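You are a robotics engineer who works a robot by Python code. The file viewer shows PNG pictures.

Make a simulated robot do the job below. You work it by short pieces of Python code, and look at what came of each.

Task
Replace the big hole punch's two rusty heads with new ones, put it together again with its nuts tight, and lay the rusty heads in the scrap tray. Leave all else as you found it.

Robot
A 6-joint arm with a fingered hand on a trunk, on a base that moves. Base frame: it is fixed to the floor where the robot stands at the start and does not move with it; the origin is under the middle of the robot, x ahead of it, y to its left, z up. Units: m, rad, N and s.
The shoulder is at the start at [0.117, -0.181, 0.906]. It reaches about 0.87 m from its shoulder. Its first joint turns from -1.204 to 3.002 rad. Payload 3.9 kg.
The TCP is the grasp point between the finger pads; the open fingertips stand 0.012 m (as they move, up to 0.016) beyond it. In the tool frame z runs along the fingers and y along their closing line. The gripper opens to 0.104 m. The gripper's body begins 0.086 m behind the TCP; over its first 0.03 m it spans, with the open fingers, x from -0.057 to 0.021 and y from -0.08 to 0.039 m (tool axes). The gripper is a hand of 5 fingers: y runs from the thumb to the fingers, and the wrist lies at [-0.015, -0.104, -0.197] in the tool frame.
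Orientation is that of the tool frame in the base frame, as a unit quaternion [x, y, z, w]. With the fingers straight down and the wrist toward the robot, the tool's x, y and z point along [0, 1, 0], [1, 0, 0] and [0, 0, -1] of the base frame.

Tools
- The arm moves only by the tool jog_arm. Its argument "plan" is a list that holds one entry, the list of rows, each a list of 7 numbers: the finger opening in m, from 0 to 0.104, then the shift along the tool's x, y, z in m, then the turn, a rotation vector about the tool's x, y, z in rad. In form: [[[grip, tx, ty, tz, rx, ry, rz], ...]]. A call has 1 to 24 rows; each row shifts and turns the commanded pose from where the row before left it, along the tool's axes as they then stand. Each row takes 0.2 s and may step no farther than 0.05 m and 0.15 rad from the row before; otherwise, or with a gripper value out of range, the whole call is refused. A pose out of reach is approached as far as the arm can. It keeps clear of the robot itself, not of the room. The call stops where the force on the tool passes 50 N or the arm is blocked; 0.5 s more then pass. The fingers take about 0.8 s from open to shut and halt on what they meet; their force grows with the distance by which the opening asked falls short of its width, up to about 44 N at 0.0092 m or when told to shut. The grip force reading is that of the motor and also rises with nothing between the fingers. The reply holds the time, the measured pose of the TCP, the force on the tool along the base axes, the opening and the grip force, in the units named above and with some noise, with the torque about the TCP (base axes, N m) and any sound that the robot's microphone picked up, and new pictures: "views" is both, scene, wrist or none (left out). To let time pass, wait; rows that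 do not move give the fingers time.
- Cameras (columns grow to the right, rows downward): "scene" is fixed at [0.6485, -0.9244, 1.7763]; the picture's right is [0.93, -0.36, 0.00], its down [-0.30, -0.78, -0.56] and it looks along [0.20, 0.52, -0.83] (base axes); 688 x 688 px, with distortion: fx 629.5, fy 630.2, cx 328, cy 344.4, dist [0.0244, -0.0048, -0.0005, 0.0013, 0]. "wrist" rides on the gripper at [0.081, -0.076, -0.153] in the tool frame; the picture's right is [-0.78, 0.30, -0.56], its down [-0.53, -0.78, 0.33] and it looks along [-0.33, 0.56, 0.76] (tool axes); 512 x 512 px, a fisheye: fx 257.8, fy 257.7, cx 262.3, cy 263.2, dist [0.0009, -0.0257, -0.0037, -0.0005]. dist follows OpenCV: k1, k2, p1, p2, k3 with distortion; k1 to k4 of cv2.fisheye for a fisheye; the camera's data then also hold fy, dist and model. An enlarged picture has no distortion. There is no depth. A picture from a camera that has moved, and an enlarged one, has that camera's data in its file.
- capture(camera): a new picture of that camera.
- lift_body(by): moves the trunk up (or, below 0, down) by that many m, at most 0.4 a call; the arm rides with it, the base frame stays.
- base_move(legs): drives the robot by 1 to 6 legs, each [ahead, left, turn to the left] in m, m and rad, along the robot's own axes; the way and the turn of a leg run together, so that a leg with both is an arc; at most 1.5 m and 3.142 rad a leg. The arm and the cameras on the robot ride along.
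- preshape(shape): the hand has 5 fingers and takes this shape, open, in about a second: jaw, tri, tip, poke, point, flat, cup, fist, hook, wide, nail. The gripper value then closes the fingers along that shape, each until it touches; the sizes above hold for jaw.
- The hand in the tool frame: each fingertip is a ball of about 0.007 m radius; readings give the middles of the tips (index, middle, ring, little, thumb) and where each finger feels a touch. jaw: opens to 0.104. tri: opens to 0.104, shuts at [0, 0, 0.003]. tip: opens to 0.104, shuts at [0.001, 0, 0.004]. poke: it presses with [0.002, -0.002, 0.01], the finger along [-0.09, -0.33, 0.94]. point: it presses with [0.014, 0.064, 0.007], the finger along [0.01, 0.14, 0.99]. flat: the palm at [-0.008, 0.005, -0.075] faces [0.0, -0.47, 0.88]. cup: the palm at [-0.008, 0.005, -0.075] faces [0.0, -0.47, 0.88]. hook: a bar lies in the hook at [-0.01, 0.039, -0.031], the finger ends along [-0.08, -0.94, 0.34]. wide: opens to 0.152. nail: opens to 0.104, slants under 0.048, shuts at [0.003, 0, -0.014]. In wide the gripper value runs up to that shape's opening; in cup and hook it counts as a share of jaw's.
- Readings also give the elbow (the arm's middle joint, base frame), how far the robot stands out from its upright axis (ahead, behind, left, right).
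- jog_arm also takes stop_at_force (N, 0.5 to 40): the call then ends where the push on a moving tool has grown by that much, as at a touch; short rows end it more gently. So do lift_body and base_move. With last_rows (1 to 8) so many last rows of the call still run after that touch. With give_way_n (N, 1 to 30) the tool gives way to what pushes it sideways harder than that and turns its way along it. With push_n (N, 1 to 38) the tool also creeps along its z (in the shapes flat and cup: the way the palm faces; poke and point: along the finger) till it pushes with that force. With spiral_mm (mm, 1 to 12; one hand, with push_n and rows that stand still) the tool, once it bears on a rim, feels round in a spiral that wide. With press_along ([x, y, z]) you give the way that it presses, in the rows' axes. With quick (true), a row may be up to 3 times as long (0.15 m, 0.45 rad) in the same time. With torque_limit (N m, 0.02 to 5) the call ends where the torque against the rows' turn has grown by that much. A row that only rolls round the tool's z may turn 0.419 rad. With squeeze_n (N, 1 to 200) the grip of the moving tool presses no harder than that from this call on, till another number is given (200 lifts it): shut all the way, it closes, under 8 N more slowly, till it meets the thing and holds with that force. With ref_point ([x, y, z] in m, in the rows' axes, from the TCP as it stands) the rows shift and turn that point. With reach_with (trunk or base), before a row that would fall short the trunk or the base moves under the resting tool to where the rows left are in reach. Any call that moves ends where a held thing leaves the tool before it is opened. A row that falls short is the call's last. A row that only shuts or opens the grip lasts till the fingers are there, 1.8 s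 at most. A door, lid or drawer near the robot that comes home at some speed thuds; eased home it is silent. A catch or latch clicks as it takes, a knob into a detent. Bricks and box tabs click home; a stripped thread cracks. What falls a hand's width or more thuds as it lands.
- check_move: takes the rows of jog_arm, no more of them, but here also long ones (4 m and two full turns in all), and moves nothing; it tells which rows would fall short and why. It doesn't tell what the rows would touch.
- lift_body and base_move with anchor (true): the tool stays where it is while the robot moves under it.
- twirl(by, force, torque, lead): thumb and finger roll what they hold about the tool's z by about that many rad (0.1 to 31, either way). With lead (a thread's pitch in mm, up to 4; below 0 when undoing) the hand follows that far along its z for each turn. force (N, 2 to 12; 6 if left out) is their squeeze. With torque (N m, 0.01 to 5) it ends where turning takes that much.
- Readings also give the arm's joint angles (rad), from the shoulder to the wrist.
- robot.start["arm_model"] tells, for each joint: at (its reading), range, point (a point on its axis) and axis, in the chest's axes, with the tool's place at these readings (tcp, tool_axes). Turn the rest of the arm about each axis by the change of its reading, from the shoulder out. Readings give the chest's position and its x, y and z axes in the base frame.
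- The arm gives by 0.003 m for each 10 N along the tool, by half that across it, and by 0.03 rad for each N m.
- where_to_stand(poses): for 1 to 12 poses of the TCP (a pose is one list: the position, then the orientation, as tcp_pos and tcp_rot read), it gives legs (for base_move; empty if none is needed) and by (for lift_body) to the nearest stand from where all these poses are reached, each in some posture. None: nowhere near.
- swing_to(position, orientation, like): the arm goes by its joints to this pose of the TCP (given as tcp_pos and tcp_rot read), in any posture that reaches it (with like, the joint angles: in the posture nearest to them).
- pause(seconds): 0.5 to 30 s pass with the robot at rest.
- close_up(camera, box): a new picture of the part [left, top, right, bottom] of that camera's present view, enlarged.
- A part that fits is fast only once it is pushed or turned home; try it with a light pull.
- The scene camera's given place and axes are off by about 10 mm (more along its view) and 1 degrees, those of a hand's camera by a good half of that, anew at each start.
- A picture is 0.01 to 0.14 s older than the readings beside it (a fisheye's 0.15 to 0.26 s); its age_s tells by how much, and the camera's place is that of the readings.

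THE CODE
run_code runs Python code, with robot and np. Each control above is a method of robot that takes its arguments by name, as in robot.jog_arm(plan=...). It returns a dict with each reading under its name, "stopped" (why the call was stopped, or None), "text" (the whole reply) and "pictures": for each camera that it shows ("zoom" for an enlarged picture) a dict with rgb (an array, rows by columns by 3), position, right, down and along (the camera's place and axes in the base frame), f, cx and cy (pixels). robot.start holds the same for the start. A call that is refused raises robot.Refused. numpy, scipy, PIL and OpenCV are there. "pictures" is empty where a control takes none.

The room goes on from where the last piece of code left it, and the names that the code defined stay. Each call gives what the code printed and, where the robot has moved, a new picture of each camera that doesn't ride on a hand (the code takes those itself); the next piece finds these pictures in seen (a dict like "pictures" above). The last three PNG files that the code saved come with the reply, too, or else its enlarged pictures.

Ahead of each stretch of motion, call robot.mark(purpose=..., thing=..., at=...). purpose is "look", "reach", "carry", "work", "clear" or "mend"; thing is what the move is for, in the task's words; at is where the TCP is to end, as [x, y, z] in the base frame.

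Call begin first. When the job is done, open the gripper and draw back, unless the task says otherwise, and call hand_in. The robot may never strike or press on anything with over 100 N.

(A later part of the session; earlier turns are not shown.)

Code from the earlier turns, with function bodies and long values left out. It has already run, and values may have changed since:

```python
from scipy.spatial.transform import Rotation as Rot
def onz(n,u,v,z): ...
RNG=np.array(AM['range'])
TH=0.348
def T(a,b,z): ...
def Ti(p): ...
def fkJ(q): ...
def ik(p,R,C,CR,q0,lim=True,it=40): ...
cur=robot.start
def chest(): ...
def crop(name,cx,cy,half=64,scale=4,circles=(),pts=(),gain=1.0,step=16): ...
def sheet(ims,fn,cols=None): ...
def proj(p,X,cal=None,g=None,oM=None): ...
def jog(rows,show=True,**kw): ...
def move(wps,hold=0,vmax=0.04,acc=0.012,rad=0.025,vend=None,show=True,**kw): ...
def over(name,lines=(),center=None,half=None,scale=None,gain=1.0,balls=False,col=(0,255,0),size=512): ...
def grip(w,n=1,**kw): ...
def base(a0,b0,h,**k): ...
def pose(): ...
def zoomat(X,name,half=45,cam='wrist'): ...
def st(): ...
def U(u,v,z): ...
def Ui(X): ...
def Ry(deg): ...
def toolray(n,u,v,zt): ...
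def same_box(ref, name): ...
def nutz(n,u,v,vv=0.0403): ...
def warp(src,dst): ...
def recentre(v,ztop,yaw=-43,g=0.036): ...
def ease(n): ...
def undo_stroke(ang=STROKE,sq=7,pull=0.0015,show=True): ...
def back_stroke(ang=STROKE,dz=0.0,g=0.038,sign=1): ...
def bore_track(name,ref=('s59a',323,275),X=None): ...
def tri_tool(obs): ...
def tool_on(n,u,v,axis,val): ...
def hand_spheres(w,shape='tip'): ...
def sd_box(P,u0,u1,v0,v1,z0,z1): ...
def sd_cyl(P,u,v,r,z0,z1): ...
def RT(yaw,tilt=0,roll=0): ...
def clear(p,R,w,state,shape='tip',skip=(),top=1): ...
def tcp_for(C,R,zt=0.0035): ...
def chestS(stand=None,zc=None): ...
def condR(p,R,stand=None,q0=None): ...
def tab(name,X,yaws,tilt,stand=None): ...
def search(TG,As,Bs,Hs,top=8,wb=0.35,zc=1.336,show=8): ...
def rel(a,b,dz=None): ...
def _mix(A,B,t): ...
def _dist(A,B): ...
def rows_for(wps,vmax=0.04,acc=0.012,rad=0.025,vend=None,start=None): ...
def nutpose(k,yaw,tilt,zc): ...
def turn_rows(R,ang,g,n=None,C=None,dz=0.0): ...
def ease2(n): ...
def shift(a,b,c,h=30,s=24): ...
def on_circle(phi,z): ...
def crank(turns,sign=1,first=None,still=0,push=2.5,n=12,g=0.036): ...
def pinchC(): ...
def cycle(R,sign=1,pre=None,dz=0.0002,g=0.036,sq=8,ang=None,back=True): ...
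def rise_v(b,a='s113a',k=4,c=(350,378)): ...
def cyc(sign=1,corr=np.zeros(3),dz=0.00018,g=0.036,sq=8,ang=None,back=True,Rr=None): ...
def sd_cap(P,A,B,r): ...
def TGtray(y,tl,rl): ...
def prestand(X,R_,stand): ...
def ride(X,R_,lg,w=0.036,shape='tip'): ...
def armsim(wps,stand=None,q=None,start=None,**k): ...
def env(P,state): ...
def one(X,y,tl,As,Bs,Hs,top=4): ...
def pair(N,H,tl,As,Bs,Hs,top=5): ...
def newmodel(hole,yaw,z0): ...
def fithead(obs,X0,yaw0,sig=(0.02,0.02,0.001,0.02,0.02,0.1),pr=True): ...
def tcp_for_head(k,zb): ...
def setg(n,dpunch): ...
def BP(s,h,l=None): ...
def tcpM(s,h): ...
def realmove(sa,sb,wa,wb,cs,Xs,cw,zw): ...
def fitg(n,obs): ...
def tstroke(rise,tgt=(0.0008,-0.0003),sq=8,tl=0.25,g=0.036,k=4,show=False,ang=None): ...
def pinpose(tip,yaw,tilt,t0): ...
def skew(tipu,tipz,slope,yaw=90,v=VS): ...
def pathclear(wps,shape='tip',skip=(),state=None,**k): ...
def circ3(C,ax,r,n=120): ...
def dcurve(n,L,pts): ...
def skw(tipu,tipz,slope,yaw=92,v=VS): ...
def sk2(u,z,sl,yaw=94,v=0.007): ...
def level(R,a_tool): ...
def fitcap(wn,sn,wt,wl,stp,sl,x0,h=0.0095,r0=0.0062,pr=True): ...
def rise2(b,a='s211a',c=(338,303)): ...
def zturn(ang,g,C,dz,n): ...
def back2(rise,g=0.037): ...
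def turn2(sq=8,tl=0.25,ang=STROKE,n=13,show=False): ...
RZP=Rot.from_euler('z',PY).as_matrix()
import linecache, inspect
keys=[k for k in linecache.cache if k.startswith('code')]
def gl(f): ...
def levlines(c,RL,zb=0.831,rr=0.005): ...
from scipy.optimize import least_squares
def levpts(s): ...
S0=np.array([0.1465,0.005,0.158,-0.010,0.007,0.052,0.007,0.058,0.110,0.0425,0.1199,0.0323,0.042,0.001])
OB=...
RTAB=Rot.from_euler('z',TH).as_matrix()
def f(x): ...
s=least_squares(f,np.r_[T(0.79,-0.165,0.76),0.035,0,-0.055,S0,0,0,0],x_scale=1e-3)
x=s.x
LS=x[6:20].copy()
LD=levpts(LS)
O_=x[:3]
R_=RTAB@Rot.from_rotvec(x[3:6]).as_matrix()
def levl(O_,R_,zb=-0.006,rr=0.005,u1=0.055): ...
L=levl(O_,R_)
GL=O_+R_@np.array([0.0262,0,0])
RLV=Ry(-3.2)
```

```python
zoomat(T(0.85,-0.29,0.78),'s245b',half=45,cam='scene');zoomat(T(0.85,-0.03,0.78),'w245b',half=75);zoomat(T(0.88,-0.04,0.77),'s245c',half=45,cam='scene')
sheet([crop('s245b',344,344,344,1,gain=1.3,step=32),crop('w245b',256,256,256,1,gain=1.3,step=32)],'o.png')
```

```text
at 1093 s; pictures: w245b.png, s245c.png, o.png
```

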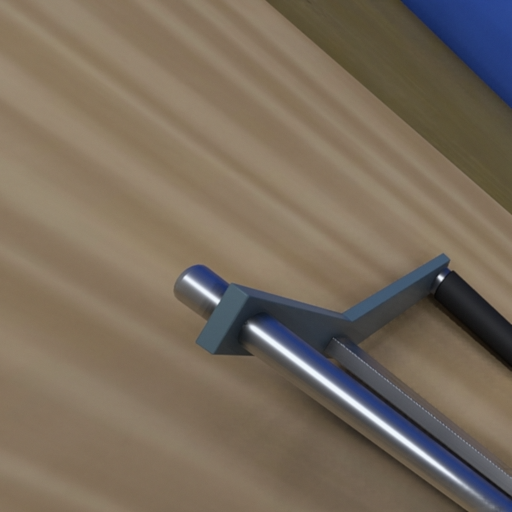

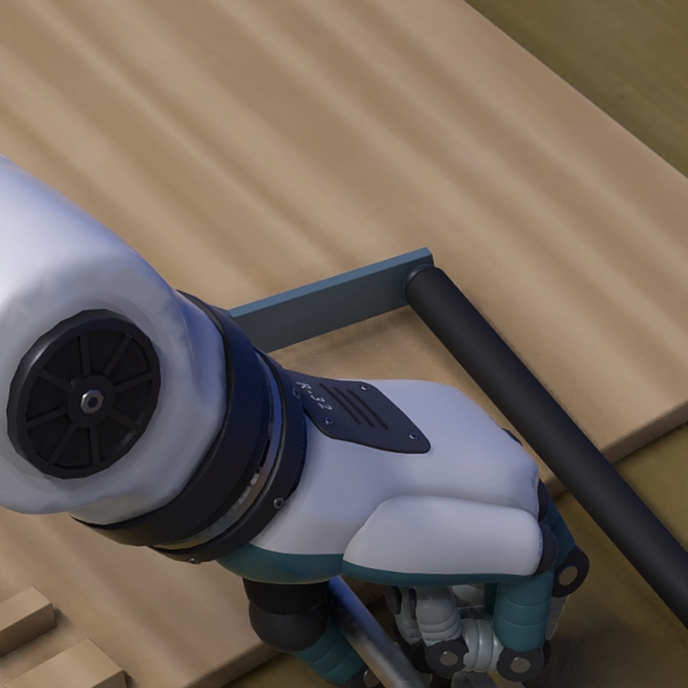

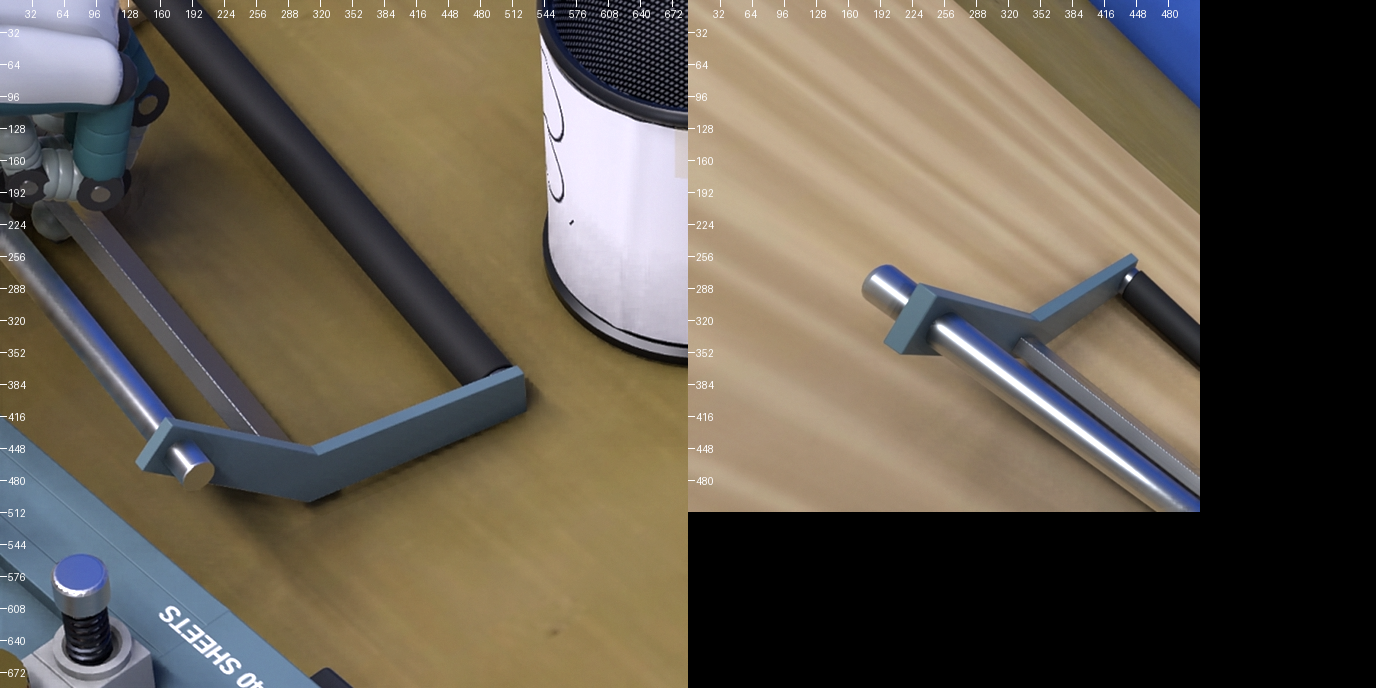

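```python
def fitlev(OB,O0,rv0,wrist=(),pr=True,gs=0.001,g0=(0,0,0)):
    def f(x):
        R_=RTAB@Rot.from_rotvec(x[3:6]).as_matrix()
        for n in wrist: setg(n,x[6:9])
        return np.r_[np.concatenate([proj(n,x[:3]+R_@LD[k])[0]-[u,v] for n,u,v,k in OB]),(x[6:9]-g0)/gs]
    s=least_squares(f,np.r_[O0,rv0,g0],x_scale=1e-3);f(s.x);x=s.x;R_=RTAB@Rot.from_rotvec(x[3:6]).as_matrix()
    if pr:
        e=Rot.from_matrix(RZP.T@R_).as_euler('ZXY',degrees=True)
        print('rod mid tab',Ti(x[:3]).round(4),'punch',Ui(x[:3]).round(4),'yaw(punch),roll,pitch',e.round(2),'g',(x[6:]*1000).round(1),'res',s.fun[:-3].round(1))
    return x[:3].copy(),R_
O3,R3=fitlev([('s245b',199,475,'rodR'),('s245b',175,425,'rtRo'),('s245b',166,417.5,'rtRi'),('s245b',143,470,'rbRo'),('s245b',135,462,'rbRi'),('s245b',319,456,'etRo'),('s245b',308,503,'ebRo'),('s245b',524,373,'hnRo'),('s245b',526,411,'hfRo'),
 ('w245b',246,290,'rtLi'),('w245b',231,283,'rtLo'),('w245b',213,354,'rbLi'),('w245b',196,342,'rbLo'),('w245b',343,313,'etLo'),('w245b',353,321,'etLi'),('w245b',443,253,'hnLo'),('w245b',450,261,'hnLi'),('s245c',427,247,'hnLo'),('s245c',433,255,'hnLi')],O_+[0,0,0.04],[0,0.6,0],wrist=('w245b','w245a'))
for k in ('ebLi','hfLi','ebRo','hfRo','rodL','rodR'): print(k,Ti(O3+R3@LD[k]).round(4))
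p,R=pose()
for nm,a in (('rod',(0,0,0)),('bar far bottom',(0.057,0,-0.006)),('bar near bottom',(0.0433,0,-0.006)),('bar far top',(0.057,0,0.0005)),('handle',(0.109,0,0.037))): print(nm,(R.T@(O3+R3@np.array(a)-p)).round(4))
print(cur['fingertips'],cur['touch'])
```

```text
rod mid tab [ 0.7925 -0.1668  0.8089] punch [0.1322 0.2209 0.8089] yaw(punch),roll,pitch [-8.85  2.24 41.04] g [ 0.8  0.7 -1.1] res [ 0.2  2.7 -3.   1.5 -1.2  0.2 -0.8  1.8  0.2  1.  -0.6 -1.3  4.5 -2.3  1.1 -0.2  1.5 -3.3  3.5  2.1  0.7 -4.6 -1.2 -1.7 -1.9 -2.2 -1.1  1.9 -0.9  2.2 -0.2
  4.5 -0.   3.2 -0.9  0.3 -0.9 -0.8]
ebLi [ 0.8484 -0.0272  0.769 ]
hfLi [ 0.9207 -0.0349  0.763 ]
ebRo [ 0.8169 -0.3152  0.7576]
hfRo [ 0.8891 -0.3229  0.7517]
rodL [ 0.8096 -0.0105  0.8151]
rodR [ 0.7754 -0.323   0.8028]
rod [ 0.0011 -0.0208 -0.0483]
bar far bottom [ 0.0006  0.0181 -0.0062]
bar near bottom [ 0.0008  0.0078 -0.0153]
bar far top [ 0.0002  0.0224 -0.0111]
handle [-0.003   0.0855 -0.0042]
[[0.0079, 0.018, 0.0017], [-0.0082, 0.0152, -0.0005], [-0.0255, -0.0068, -0.0619], [-0.0361, -0.0076, -0.0672], [0.0032, 0.0007, -0.0059]] [[0.0091, 0.0241, -0.0129], [-0.0093, 0.0187, -0.008], None, None, [0.0007, -0.0234, -0.0501]]
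at 1093 s; pictures: none, as the robot has not moved
```

```python
robot.mark(purpose='mend',thing="the punch's lever",at=[float(x) for x in pose()[0]])
r=jog([[float(w_),0,0,0,0,0,0] for w_ in (0.022,0.026,0.030,0.034,0.038,0.043,0.048,0.054,0.060,0.066,0.072,0.078,0.078)]);st();print(cur['fingertips'],cur['touch'])
zoomat(GL,'w246a',half=70);zoomat(T(0.85,-0.29,0.78),'s246b',half=45,cam='scene');zoomat(T(0.85,-0.03,0.78),'w246b',half=75)
sheet([over('w246a',[],gain=1.3),crop('w246b',256,256,256,1,gain=1.3,step=32)],'o.png')
```

```text
t 1099.2 stopped None | tcp [0.8219 0.1197 0.7618] tab [ 0.8135 -0.1678  0.7618] yaw -2.9 z [ 0.003  0.    -1.   ] | F [-0.3, 0.4, 2.9] T [0.04, -0.11, 0.05] | grip 0.0788 0.0 | q [0.305, 0.309, 0.0, 1.054, 0.232, -0.735, 0.105]
   > mean force: [-0.21, -0.05, 0.28]
   > touch: [-, [-0.0112, 0.0489, 0.0118], -, -, -]
   > joints allow a turn about the tool's z of: [1.396, -0.873]
pose [ 0.8132 -0.1679  0.7618] yaw -3.12 z [ 0.0012  0.0008 -1.    ] d [-0.  -0.8  0.2] tips [[0.0094, 0.0461, 0.0038], [0.0002, -0.0483, 0.0032]]
[[0.0094, 0.0461, 0.0038], [-0.0091, 0.0478, 0.004], [-0.0252, -0.0066, -0.055], [-0.037, -0.0088, -0.0618], [0.0002, -0.0483, 0.0032]] [None, [-0.0112, 0.0489, 0.0118], None, None, None]
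at 1099 s; pictures: scene, s246b.png, w246b.png, o.png
```

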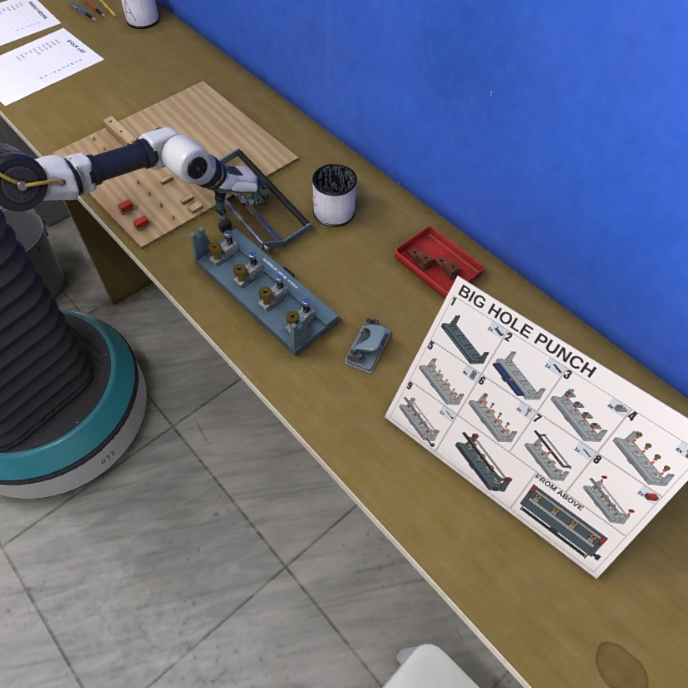

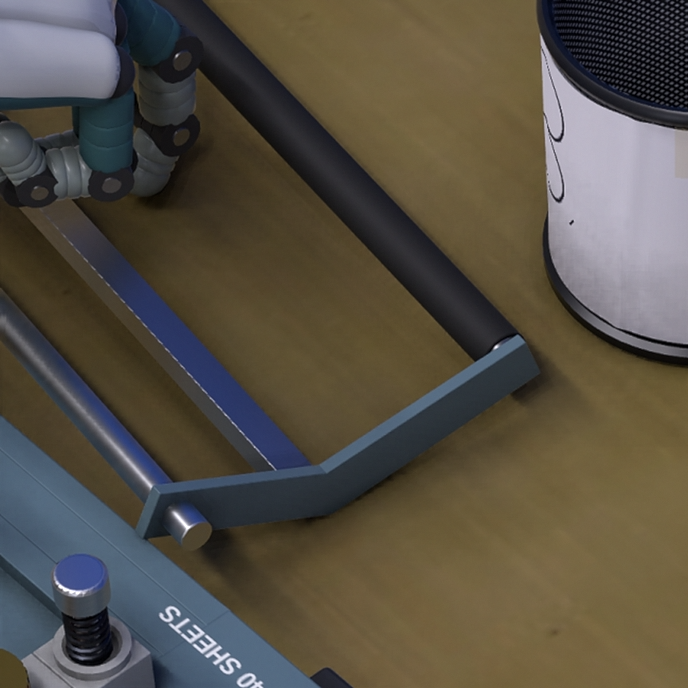

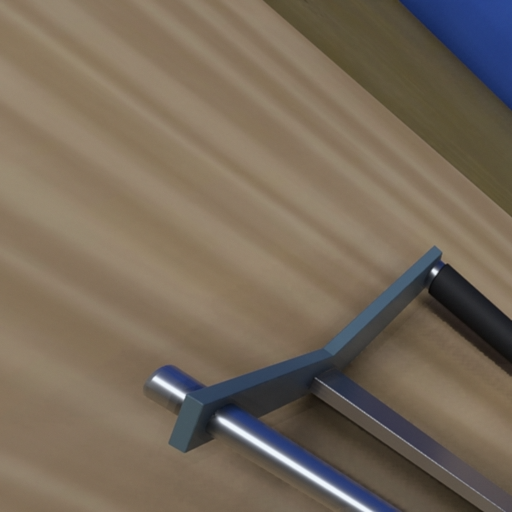

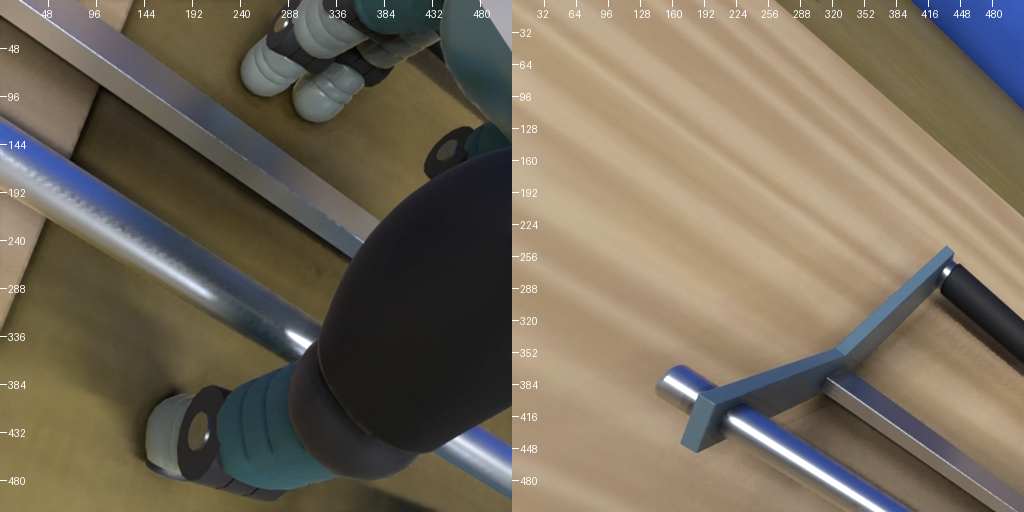

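```python
O4,R4_=fitlev([('s246b',196,535,'rodR'),('s246b',162,492.5,'rtRo'),('s246b',154,486,'rtRi'),('s246b',145,540,'rbRo'),('s246b',136,532,'rbRi'),('s246b',328,473,'etRo'),('s246b',326,515,'ebRo'),('s246b',525,342,'hnRo'),('s246b',539,372,'hfRo'),
 ('w246b',203,403,'rtLi'),('w246b',188,392,'rtLo'),('w246b',184,451,'rbLi'),('w246b',169,440,'rbLo'),('w246b',325,348,'etLo'),('w246b',334,355,'etLi'),('w246b',435,245,'hnLo'),('w246b',442,252,'hnLi')],O_+[0,0,0.03],[0,0.4,0],wrist=('w246b','w246a'))
for k in ('ebLi','hfLi','ebRo','hfRo','rodL','rodR','rbRo','rbRi','rbLi'): print(k,Ti(O4+R4_@LD[k]).round(4),Ui(O4+R4_@LD[k]).round(4))
zoomat(O4+R4_@LD['rbRo'],'s246c',half=14,cam='scene')
for uv in ((230,610),(100,502),(320,690)): print('platform edge',Ui(onz('s246b',*uv,0.780)).round(4))
```

```text
rod mid tab [ 0.7829 -0.1675  0.7893] punch [0.1225 0.2206 0.7893] yaw(punch),roll,pitch [-6.69  2.37 26.64] g [-0.8  0.4 -0.3] res [ 1.3  2.  -1.2  1.1 -0.6 -0.9 -2.3 -1.3 -0.6 -1.8 -2.5  0.3  6.7 -2.6  0.4  2.6 -0.7  0.5  2.  -0.5 -0.5 -0.5  1.   0.7 -0.7  2.  -2.2 -1.5 -0.7 -0.7 -0.4
 -0.1  0.5 -0. ]
ebLi [ 0.8435 -0.0271  0.7611] [0.1894 0.3581 0.7611]
hfLi [ 0.9151 -0.0327  0.7734] [0.2607 0.3493 0.7734]
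ebRo [ 0.8228 -0.316   0.7492] [0.1557 0.0704 0.7492]
hfRo [ 0.8944 -0.3217  0.7615] [0.227  0.0616 0.7615]
rodL [ 0.7941 -0.0108  0.7958] [0.1408 0.3767 0.7958]
rodR [ 0.7717 -0.3243  0.7828] [0.1042 0.0645 0.7828]
rbRo [ 0.7612 -0.3129  0.7801] [0.0943 0.0763 0.7801]
rbRi [ 0.7615 -0.3092  0.7802] [0.0947 0.08   0.7802]
rbLi [ 0.7819 -0.024   0.792 ] [0.128 0.364 0.792]
platform edge [0.0952 0.0403 0.78  ]
platform edge [0.0944 0.0949 0.78  ]
platform edge [0.0945 0.0021 0.78  ]
at 1099 s; pictures: s246c.png
```

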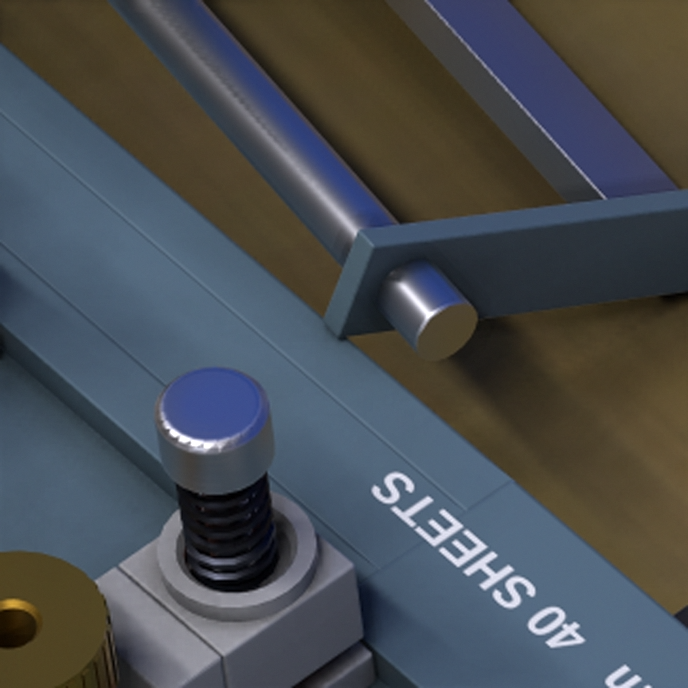

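```python
HC=np.array([0.1085,0,0.037])
H0=O4+R4_@HC;print('handle',Ti(H0).round(4))
L=[np.array([O4+R4_@(HC+[0.008*np.cos(a),v,0.008*np.sin(a)]) for a in np.linspace(0,2*np.pi,25)]) for v in (-0.139,-0.1,-0.05,0.1,0.139)]+levl(O4,R4_,u1=0.057)
sheet([over('s246b',L,center=(400,300),half=192,scale=2,gain=1.8),over('w246b',L,center=(416,300),half=96,scale=4,gain=1.6)],'o.png')
RH=Ry(-4.1);GH=H0.copy();GH[2]=0.7622;p,R=pose()
w=[(p+[0,0,0.056],R,0.078),(GH+[0,0,0.056],RH,0.04),(GH+[0,0,0.02],RH,0.04),(GH,RH,0.04)]
q=armsim(w)
def Hp(a,z): return GH+RTAB@Rot.from_euler('z',np.radians(-4.1)).as_matrix()@np.array([a-0.897,0,0])+[0,0,z-0.013-GH[2]]
w2=[(Hp(0.910,0.778),RH),(Hp(0.894,0.800),RH),(Hp(0.881,0.843),RH),(Hp(0.856,0.868),RH),(Hp(0.822,0.880),RH),(Hp(0.82,0.985),RH)]
q=armsim(w2,q=q,start=(GH,RH))
for ro in (0,-10,-20,10):
    Rr=RT(2.6,0,ro);print(ro,(Rr[:,2]@RTAB).round(2))
    w3=[(U(0.011,0,0.972),Rr),(U(0.011,0,0.937),Rr)]+[(U(0.1146*np.cos(a),0,0.836+0.1146*np.sin(a)-0.013),Rr) for a in np.radians([70,55,40,25,18.8])]
    armsim(w3,q=q,start=w2[-1])
```

```text
handle [ 0.8962 -0.175   0.7737]
rows 7 sheet 0.549 sv -0.161 body 0.43 dq 0.47 lowest joint 0.927 [ 0.91  0.28  0.    0.07  0.33 -0.37 -0.18]
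rows 9 sheet 0.550 sv -1.058 body 0.49 dq 2.84 lowest joint 0.930 [ 1.61  0.35  0.    0.53  2.86 -1.91 -2.92]
0 [ 0.  0. -1.]
rows 13 sheet 0.655 sv -1.064 body 0.58 dq 0.50 lowest joint 1.333 [ 1.57  0.6   0.    0.53  2.86 -1.91 -2.91]
-10 [ 0.17  0.01 -0.98]
rows 13 sheet 0.689 sv -1.148 body 0.59 dq 0.52 lowest joint 1.333 [ 1.87  0.77  0.    0.53  2.86 -2.01 -2.91]
-20 [ 0.34  0.02 -0.94]
rows 13 sheet 0.392 sv -1.035 body 0.59 dq 3.00 lowest joint 1.035 [-1.15  1.91  0.    1.64  1.92  0.74  0.03]
10 [-0.17 -0.01 -0.98]
rows 13 sheet 0.643 sv -1.050 body 0.58 dq 0.50 lowest joint 1.316 [ 1.57  0.55  0.    0.53  2.85 -1.96 -2.9 ]
at 1099 s; pictures: o.png
```

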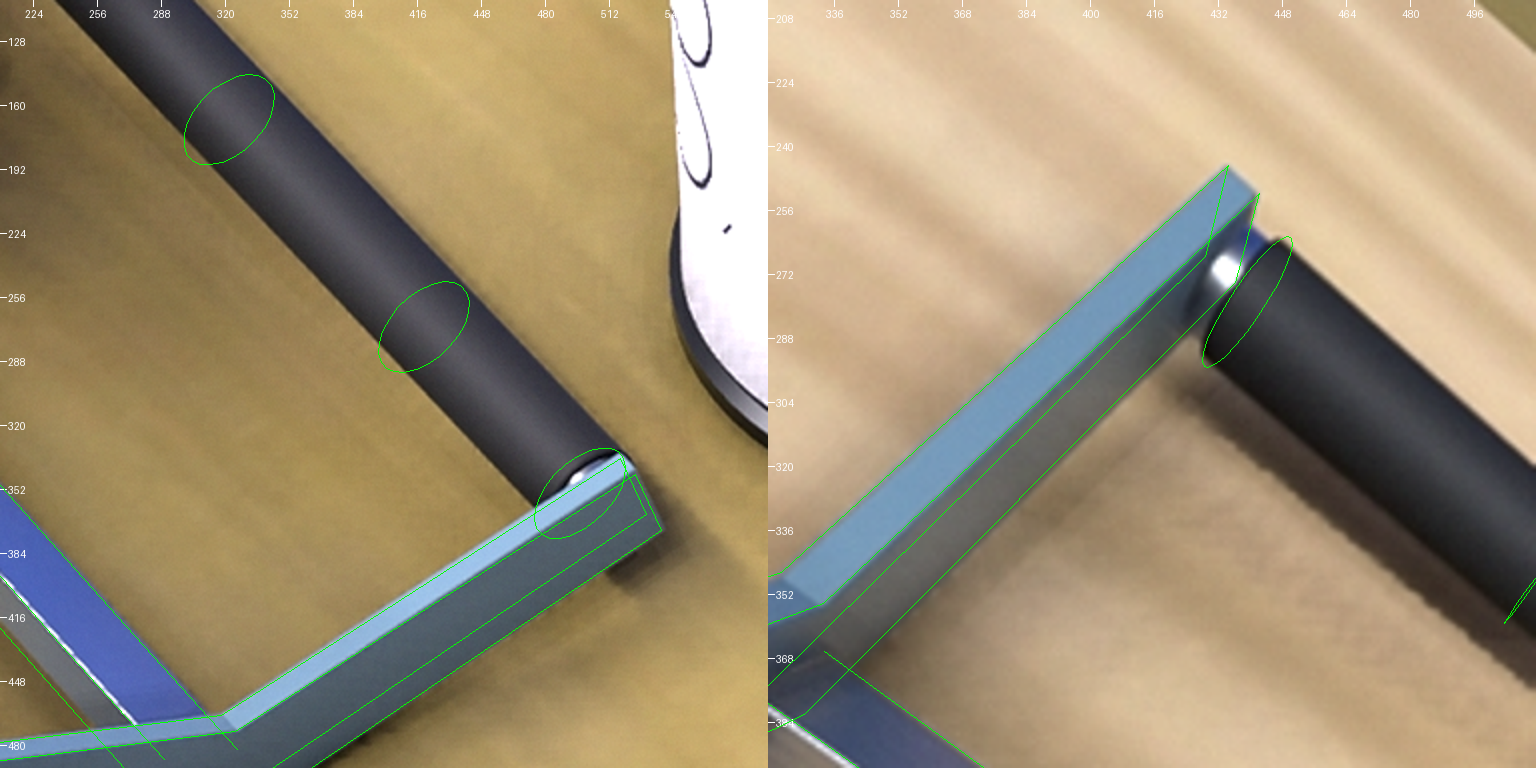

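```python
q0=np.array(cur['joint angles']);print(q0,RNG.round(2).tolist())
keyp=[('grasp',GH,-4),('A',Hp(0.91,0.778),-4),('C',Hp(0.856,0.868),-4),('up',Hp(0.82,0.985),-4),('over',U(0.011,0,0.972),2.6),('in',U(0.011,0,0.937),2.6),('mid',U(0.07,0,0.91),2.6),('end',U(0.1085,0,0.86),2.6)]
for stand in (None,(0.28,0.13,10),(0.30,0.10,10),(0.30,0.05,10)):
    for ro in (0,-10,-20):
        print(stand,ro,' '.join('%s %.3f/%.2f'%((k,)+tuple(condR(X,RT(y,0,ro),stand,q0)[:2])) for k,X,y in keyp))
```

```text
[ 0.305  0.309  0.     1.054  0.232 -0.735  0.105] [[-1.15, 2.97], [-0.4, 2.57], [0.0, 0.0], [0.03, 2.51], [-2.86, 2.86], [-2.01, 2.01], [-3.0, 3.0]]
None 0 grasp -0.015/0.49 A -0.031/0.49 C 0.090/0.52 up 0.090/0.61 over -0.150/1.08 in -0.094/1.06 mid 0.049/1.05 end 0.048/0.94
None -10 grasp 0.012/0.49 A -0.138/0.51 C 0.077/0.47 up 0.090/0.58 over -0.127/1.13 in -0.175/1.10 mid 0.032/1.04 end 0.041/0.92
None -20 grasp 0.014/0.49 A 0.007/0.50 C 0.058/0.43 up 0.089/0.54 over -0.282/1.06 in -0.233/0.95 mid 0.013/0.99 end 0.026/0.91
(0.28, 0.13, 10) 0 grasp 0.062/0.46 A 0.055/0.48 C 0.096/0.45 up 0.076/0.59 over -0.301/1.05 in -0.249/1.01 mid 0.007/1.18 end 0.052/0.93
(0.28, 0.13, 10) -10 grasp 0.049/0.41 A 0.047/0.43 C 0.083/0.41 up 0.076/0.55 over -0.456/1.67 in -0.105/1.02 mid 0.000/1.02 end 0.034/0.90
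(0.28, 0.13, 10) -20 grasp 0.022/0.37 A 0.021/0.39 C 0.063/0.36 up 0.081/0.50 over -0.211/0.93 in -0.217/0.96 mid -0.077/0.88 end 0.016/0.87
(0.3, 0.1, 10) 0 grasp 0.072/0.37 A 0.070/0.39 C 0.098/0.37 up 0.073/0.48 over -0.353/1.02 in -0.306/1.53 mid -0.256/1.58 end 0.051/0.90
(0.3, 0.1, 10) -10 grasp 0.053/0.32 A 0.052/0.34 C 0.086/0.32 up 0.074/0.44 over -0.507/1.68 in -0.118/0.96 mid -0.108/1.04 end 0.033/0.85
(0.3, 0.1, 10) -20 grasp 0.022/0.29 A 0.022/0.30 C 0.065/0.26 up 0.079/0.37 over -0.207/1.01 in -0.205/0.92 mid -0.170/0.86 end 0.017/0.77
(0.3, 0.05, 10) 0 grasp 0.074/0.28 A 0.072/0.30 C 0.099/0.24 up 0.080/0.28 over -0.365/1.01 in -0.566/1.74 mid -0.041/1.03 end 0.061/0.81
(0.3, 0.05, 10) -10 grasp 0.053/0.23 A 0.052/0.25 C 0.087/0.18 up 0.081/0.22 over -0.631/1.93 in -0.166/1.00 mid -0.025/1.07 end 0.045/0.76
(0.3, 0.05, 10) -20 grasp 0.020/0.20 A 0.019/0.22 C 0.065/0.13 up 0.085/0.15 over -0.211/0.87 in -0.194/0.86 mid -0.116/0.81 end 0.023/0.68
at 1099 s; pictures: none, as the robot has not moved
```

```python
Cz=chest()[0][2];print(Cz,cur['robot x, y, heading'],[k for k in cur.keys()])
def condZ(p,R,stand,dz,q0):
    C_,CR_=chestS(stand,Cz+dz);q,e=ik(p,R,C_,CR_,q0,it=80);sv=np.linalg.svd(fkJ(q)[2])[1][-1]
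    return (sv if e<1e-3 else -e),q[1]+0.4*min(q[0],.55),q
res=[]
for a0 in (0.26,0.28,0.30):
  for b0 in (0.14,0.10,0.06,0.02):
    for h in (10,0):
      for dz in (0.10,0.15):
        stand=(a0,b0,h);o=[condZ(X,Ry(y),stand,0 if i<3 else dz,q0) for i,(k,X,y) in enumerate(keyp)]
        res.append((round(min(x[0] for x in o),3),round(min(x[1] for x in o),2),stand,dz,[round(x[0],3) for x in o]))
res.sort(reverse=True)
for r_ in res[:14]: print(r_)
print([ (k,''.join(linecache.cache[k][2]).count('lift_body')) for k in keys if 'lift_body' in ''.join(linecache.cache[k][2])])
```

```text
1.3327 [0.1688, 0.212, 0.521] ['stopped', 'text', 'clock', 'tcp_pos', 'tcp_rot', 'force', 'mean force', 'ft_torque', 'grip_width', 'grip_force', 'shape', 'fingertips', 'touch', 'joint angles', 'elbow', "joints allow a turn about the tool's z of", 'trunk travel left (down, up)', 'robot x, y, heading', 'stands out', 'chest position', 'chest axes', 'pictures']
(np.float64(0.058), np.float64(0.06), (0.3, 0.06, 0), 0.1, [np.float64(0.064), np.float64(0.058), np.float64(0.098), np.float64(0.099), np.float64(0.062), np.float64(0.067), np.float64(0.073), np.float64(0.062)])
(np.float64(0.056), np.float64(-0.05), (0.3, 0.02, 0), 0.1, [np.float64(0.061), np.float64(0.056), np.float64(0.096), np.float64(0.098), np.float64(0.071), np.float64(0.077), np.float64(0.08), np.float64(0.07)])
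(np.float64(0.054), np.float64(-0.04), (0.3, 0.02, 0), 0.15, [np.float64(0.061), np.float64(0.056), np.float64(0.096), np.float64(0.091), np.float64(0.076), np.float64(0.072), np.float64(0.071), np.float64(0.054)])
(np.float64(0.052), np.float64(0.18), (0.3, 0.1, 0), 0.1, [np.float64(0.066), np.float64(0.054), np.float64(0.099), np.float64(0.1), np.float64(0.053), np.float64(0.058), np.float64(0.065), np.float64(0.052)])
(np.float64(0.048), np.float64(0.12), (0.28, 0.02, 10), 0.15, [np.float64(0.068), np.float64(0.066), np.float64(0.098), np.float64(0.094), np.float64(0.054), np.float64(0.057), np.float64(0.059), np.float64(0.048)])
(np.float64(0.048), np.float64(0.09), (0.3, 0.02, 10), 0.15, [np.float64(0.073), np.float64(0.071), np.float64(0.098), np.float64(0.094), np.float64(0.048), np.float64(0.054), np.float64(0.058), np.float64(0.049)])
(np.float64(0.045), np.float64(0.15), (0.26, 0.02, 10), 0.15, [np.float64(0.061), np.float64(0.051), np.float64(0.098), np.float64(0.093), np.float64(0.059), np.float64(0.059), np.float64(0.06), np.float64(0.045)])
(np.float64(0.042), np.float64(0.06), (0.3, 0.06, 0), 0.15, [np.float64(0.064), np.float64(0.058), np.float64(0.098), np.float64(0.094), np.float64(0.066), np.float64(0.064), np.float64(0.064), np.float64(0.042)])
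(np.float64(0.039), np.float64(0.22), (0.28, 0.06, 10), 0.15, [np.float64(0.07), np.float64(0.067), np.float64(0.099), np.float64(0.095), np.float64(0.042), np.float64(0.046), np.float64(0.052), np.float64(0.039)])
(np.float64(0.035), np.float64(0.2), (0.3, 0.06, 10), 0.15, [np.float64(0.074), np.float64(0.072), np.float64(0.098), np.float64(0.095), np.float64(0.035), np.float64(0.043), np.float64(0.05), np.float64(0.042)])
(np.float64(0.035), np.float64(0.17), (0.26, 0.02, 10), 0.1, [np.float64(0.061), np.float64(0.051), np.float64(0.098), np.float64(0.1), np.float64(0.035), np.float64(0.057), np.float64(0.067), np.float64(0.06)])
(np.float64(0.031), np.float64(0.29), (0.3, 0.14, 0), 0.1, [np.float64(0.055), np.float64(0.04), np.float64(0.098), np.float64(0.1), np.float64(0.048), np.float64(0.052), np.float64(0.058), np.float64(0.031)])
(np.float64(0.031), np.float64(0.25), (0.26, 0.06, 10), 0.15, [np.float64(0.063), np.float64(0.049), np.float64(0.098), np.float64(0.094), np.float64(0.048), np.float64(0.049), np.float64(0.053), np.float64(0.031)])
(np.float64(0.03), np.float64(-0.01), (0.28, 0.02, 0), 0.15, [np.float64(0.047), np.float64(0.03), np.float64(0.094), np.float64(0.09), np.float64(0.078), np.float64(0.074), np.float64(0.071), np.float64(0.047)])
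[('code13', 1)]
at 1099 s; pictures: none, as the robot has not moved
```

```python
print(cur['trunk travel left (down, up)'],cur['stands out'])
SL=(0.295,0.06,0)
robot.mark(purpose='mend',thing="the punch's lever",at=[float(x) for x in GH])
p,R=pose()
w=[(p+[0,0,0.06],R,0.078),(T(0.85,-0.171,0.826),RH,0.06)]
armsim(w,rad=0.012)
r=move(w,vmax=0.025,acc=0.007,rad=0.012,squeeze_n=10);st()
if not r['stopped']:
    r=base(*SL,anchor=True);st()
    zoomat(T(0.85,-0.29,0.78),'s247b',half=45,cam='scene');print(shift('s246b','s247b',(196,520),h=30,s=30))
```

```text
[-0.437, 0.021] [0.589, 0.325, 0.284, 0.473]
rows 5 sheet 0.556 sv 0.074 body 0.43 dq 0.10 lowest joint 0.925 [ 0.4   0.33  0.    1.11  0.23 -0.89  0.12]
t 1101.1 stopped None | tcp [0.857  0.1294 0.8243] tab [ 0.8498 -0.1706  0.8243] yaw -4.1 z [-0.003  0.002 -1.   ] | F [0.4, 1.4, -0.6] T [0.0, 0.02, -0.02] | grip 0.056 0.1 | q [0.401, 0.335, 0.0, 1.117, 0.229, -0.901, 0.127]
   > joints allow a turn about the tool's z of: [1.396, -0.873]
pose [ 0.8495 -0.1707  0.8246] yaw -4.13 z [-0.003   0.0017 -1.    ] d [-0.4 -0.3  0.9] tips [[0.0089, 0.0351, 0.0044], [0.0002, -0.0335, 0.0028]]
t 1103.9 stopped None | tcp [0.8565 0.1311 0.8253] tab [ 0.8499 -0.1688  0.8253] yaw -4.0 z [-0.001 -0.002 -1.   ] | F [-0.2, -0.3, 0.2] T [-0.02, 0.0, -0.01] | grip 0.0593 0.1 | q [0.319, -0.01, 0.0, 1.323, -0.068, -0.998, 0.089]
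stand [0.295  0.0602] 0.2
pose [ 0.85   -0.1685  0.8253] yaw -4.04 z [-0.0017 -0.0021 -1.    ] d [0.5 0.7 0.1] tips [[0.0095, 0.0366, 0.004], [-0.0001, -0.0385, 0.0029]]
(array([0.0039, 0.1022]), 0.9958751797676086)
at 1104 s; pictures: scene, s247b.png
```

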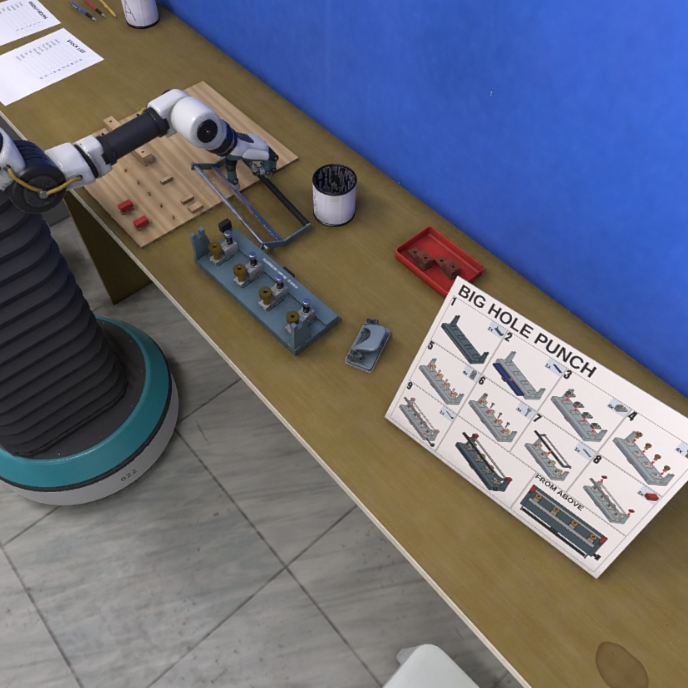

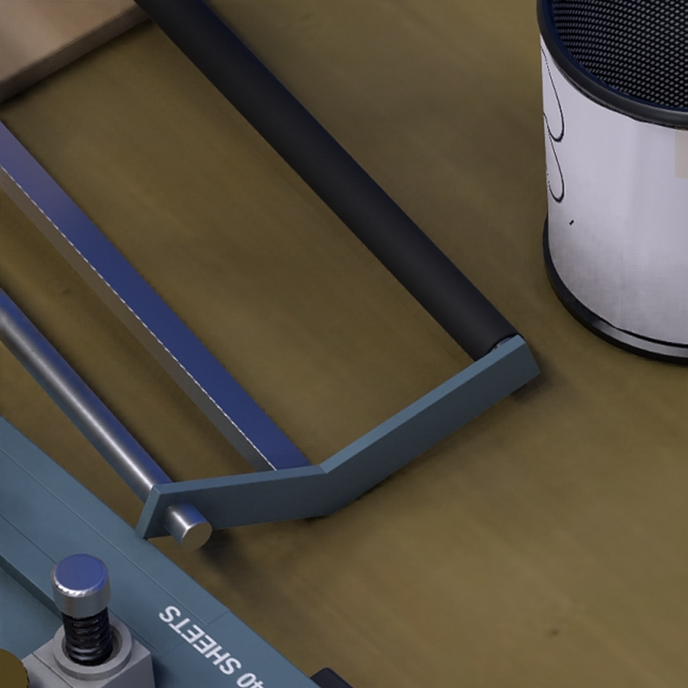

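```python
q0=np.array(cur['joint angles']);res=[]
for a0 in (0.18,0.21,0.24,0.27,0.295):
  for b0 in (0.06,0.02,-0.02,-0.06,-0.10,-0.15):
    for h in (20,10,0,-10):
        stand=(a0,b0,h);o=[condZ(X,Ry(y),stand,0,q0) for i,(k,X,y) in enumerate(keyp)]
        res.append((round(float(min(x[0] for x in o[4:])),3),round(float(min(x[1] for x in o[4:])),2),stand,[round(float(x[0]),3) for x in o],[round(float(x[1]),2) for x in o[:4]]))
res.sort(reverse=True)
for r_ in [r_ for r_ in res if r_[2][0]>=0.27][:10]: print(r_)
print()
for r_ in [r_ for r_ in res if r_[2][2]==0 and r_[2][1]>=-0.06][:20]: print(r_)
print([r_ for r_ in res if r_[2]==(0.295,0.06,0)])
for k,X,y in keyp: print(k,np.round(condZ(X,Ry(y),None,0,q0)[2],2))
```

```text
(0.075, -0.14, (0.27, -0.15, -10), [-0.287, -0.194, -0.123, -0.246, 0.075, 0.081, 0.097, 0.1], [-0.18, -0.14, -0.2, -0.24])
(0.074, 0.51, (0.27, 0.06, -10), [-0.023, -0.032, 0.088, 0.105, 0.074, 0.082, 0.098, 0.084], [0.07, 0.08, 0.03, -0.04])
(0.074, 0.41, (0.27, 0.02, -10), [-0.022, -0.031, 0.084, 0.103, 0.074, 0.082, 0.099, 0.094], [0.01, 0.02, -0.05, -0.16])
(0.073, 0.31, (0.27, -0.02, -10), [-0.024, -0.032, 0.08, -0.032, 0.073, 0.081, 0.099, 0.099], [-0.05, -0.04, -0.13, -0.22])
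(0.073, 0.21, (0.27, -0.06, -10), [-0.03, -0.037, -0.008, -0.097, 0.073, 0.08, 0.098, 0.101], [-0.11, -0.1, -0.2, -0.22])
(0.073, 0.09, (0.27, -0.1, -10), [-0.249, -0.044, -0.06, -0.162, 0.073, 0.081, 0.098, 0.101], [-0.12, -0.16, -0.2, -0.23])
(0.069, -0.16, (0.295, -0.15, -10), [-0.221, -0.219, -0.147, -0.281, 0.069, 0.076, 0.093, 0.099], [-0.18, -0.18, -0.24, -0.27])
(0.066, 0.2, (0.295, -0.06, -10), [-0.037, -0.13, -0.025, -0.118, 0.066, 0.074, 0.093, 0.1], [-0.08, -0.06, -0.24, -0.25])
(0.066, 0.07, (0.295, -0.1, -10), [-0.023, -0.13, -0.08, -0.188, 0.066, 0.074, 0.093, 0.101], [-0.14, -0.08, -0.24, -0.26])
(0.065, 0.5, (0.295, 0.06, -10), [-0.001, -0.443, 0.092, 0.101, 0.065, 0.074, 0.095, 0.09], [0.07, 0.25, -0.01, -0.08])

(0.083, 0.42, (0.18, -0.06, 0), [-0.074, -0.083, 0.037, 0.1, 0.083, 0.089, 0.102, 0.09], [0.06, 0.06, 0.02, -0.05])
(0.08, 0.51, (0.18, -0.02, 0), [-0.071, -0.08, 0.044, 0.103, 0.081, 0.088, 0.1, 0.08], [0.11, 0.11, 0.08, 0.03])
(0.073, 0.4, (0.21, -0.06, 0), [-0.051, -0.059, 0.068, 0.104, 0.073, 0.081, 0.099, 0.096], [0.04, 0.05, -0.0, -0.08])
(0.071, 0.49, (0.21, -0.02, 0), [-0.047, -0.055, 0.074, 0.106, 0.071, 0.08, 0.098, 0.09], [0.1, 0.1, 0.07, 0.01])
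(0.068, 0.58, (0.21, 0.02, 0), [-0.045, -0.054, 0.077, 0.107, 0.068, 0.078, 0.096, 0.081], [0.16, 0.16, 0.14, 0.1])
(0.067, 0.57, (0.18, 0.02, 0), [-0.07, -0.08, 0.046, 0.106, 0.079, 0.087, 0.092, 0.067], [0.16, 0.16, 0.14, 0.11])
(0.065, 0.66, (0.21, 0.06, 0), [-0.046, -0.056, 0.078, 0.108, 0.065, 0.075, 0.087, 0.068], [0.22, 0.22, 0.21, 0.2])
(0.063, 0.38, (0.24, -0.06, 0), [-0.028, -0.036, 0.081, 0.103, 0.063, 0.072, 0.094, 0.098], [0.03, 0.04, -0.03, -0.14])
(0.059, 0.48, (0.24, -0.02, 0), [-0.022, -0.031, 0.085, 0.104, 0.059, 0.07, 0.093, 0.094], [0.09, 0.1, 0.04, -0.04])
(0.054, 0.57, (0.24, 0.02, 0), [-0.02, -0.029, 0.089, 0.105, 0.054, 0.067, 0.092, 0.087], [0.15, 0.16, 0.12, 0.06])
(0.052, 0.37, (0.27, -0.06, 0), [0.018, -0.153, 0.086, 0.099, 0.052, 0.063, 0.087, 0.097], [0.04, 0.06, -0.1, -0.22])
(0.048, 0.65, (0.24, 0.06, 0), [-0.021, -0.031, 0.091, 0.105, 0.048, 0.063, 0.088, 0.078], [0.21, 0.22, 0.2, 0.17])
(0.048, 0.63, (0.18, 0.06, 0), [-0.071, -0.081, 0.043, 0.107, 0.076, 0.084, 0.081, 0.048], [0.22, 0.22, 0.21, 0.2])
(0.044, 0.47, (0.27, -0.02, 0), [0.028, -0.388, 0.09, 0.1, 0.044, 0.058, 0.086, 0.094], [0.09, 0.1, -0.02, -0.11])
(0.04, 0.36, (0.295, -0.06, 0), [0.048, 0.04, 0.088, -0.008, 0.04, 0.054, 0.08, 0.095], [0.02, 0.02, -0.15, -0.27])
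(0.03, 0.57, (0.27, 0.02, 0), [0.032, -0.003, 0.093, 0.1, 0.03, 0.052, 0.084, 0.089], [0.15, 0.16, 0.07, 0.01])
(0.021, 0.47, (0.295, -0.02, 0), [0.054, 0.047, 0.092, 0.096, 0.021, 0.045, 0.079, 0.093], [0.08, 0.09, -0.07, -0.16])
(0.0, 0.65, (0.27, 0.06, 0), [0.029, -0.491, 0.096, 0.1, 0.0, 0.044, 0.083, 0.082], [0.22, 0.39, 0.16, 0.13])
(-0.13, 0.66, (0.295, 0.06, 0), [0.062, 0.053, 0.097, 0.094, -0.13, 0.0, 0.075, 0.082], [0.21, 0.22, 0.12, 0.1])
(-0.132, 0.57, (0.295, 0.02, 0), [0.059, 0.051, 0.095, 0.095, -0.132, 0.031, 0.077, 0.088], [0.14, 0.15, 0.03, -0.03])
[(-0.13, 0.66, (0.295, 0.06, 0), [0.062, 0.053, 0.097, 0.094, -0.13, 0.0, 0.075, 0.082], [0.21, 0.22, 0.12, 0.1])]
grasp [ 0.57  0.    0.    0.71 -0.06 -0.64  0.11]
A [ 0.64  0.    0.    0.6  -0.07 -0.59  0.11]
C [ 0.35 -0.    0.    1.37 -0.05 -1.08  0.08]
up [ 0.34 -0.01  0.    1.79 -0.05 -1.49  0.06]
over [-0.65  1.63  0.    2.07  1.04 -0.34  0.55]
in [-0.67  1.44  0.    1.92  0.65 -0.44  0.81]
mid [-0.04  0.82  0.    1.72  0.77 -0.99  0.08]
end [ 0.16  0.61  0.    1.45  0.69 -0.98 -0.14]
at 1104 s; pictures: none, as the robot has not moved
```

```python
GH=H0.copy();GH[2]=0.7632
p,R=pose()
w=[(GH+[0,0,0.05],RH,0.04),(GH+[0,0,0.012],RH,0.04)]
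armsim(w,rad=0.02)
r=move(w,hold=2,vmax=0.02,acc=0.006,vend=0.004,rad=0.02,squeeze_n=10);st()
zoomat(H0,'w248a',half=60);zoomat(T(0.88,-0.03,0.78),'w248b',half=70);zoomat(H0,'s248a',half=30,cam='scene')
Lh=[np.array([O4+R4_@(HC+[0.008*np.cos(a),v,0.008*np.sin(a)]) for a in np.linspace(0,2*np.pi,25)]) for v in (-0.05,0,0.05,0.139)]+levl(O4,R4_,u1=0.057)
sheet([over('w248a',Lh,gain=1.6,balls=True),over('w248b',Lh,gain=1.4),over('s248a',Lh,gain=1.6,balls=True,center=(344,344),half=256,scale=1)],'o.png')
```

```text
rows 5 sheet 0.549 sv 0.068 body 0.14 dq 0.19 lowest joint 0.929 [ 0.54  0.    0.    0.8  -0.06 -0.7   0.11]
t 1105.8 stopped None | tcp [0.9029 0.1402 0.7747] tab [ 0.8966 -0.1761  0.7747] yaw -4.0 z [-0.001 -0.002 -1.   ] | F [0.4, -0.3, 0.8] T [0.0, -0.01, 0.01] | grip 0.0407 0.0 | q [0.525, 0.003, 0.0, 0.838, -0.065, -0.717, 0.105]
   > mean force: [0.26, 0.16, 0.24]
   > joints allow a turn about the tool's z of: [0.873, -0.698]
pose [ 0.8972 -0.176   0.775 ] yaw -4.02 z [-0.0008 -0.0018 -1.    ] d [-0.6  1.6 -0.3] tips [[0.0082, 0.0273, 0.0032], [0.0, -0.0277, 0.0038]]
at 1106 s; pictures: scene, w248b.png, s248a.png, o.png
```

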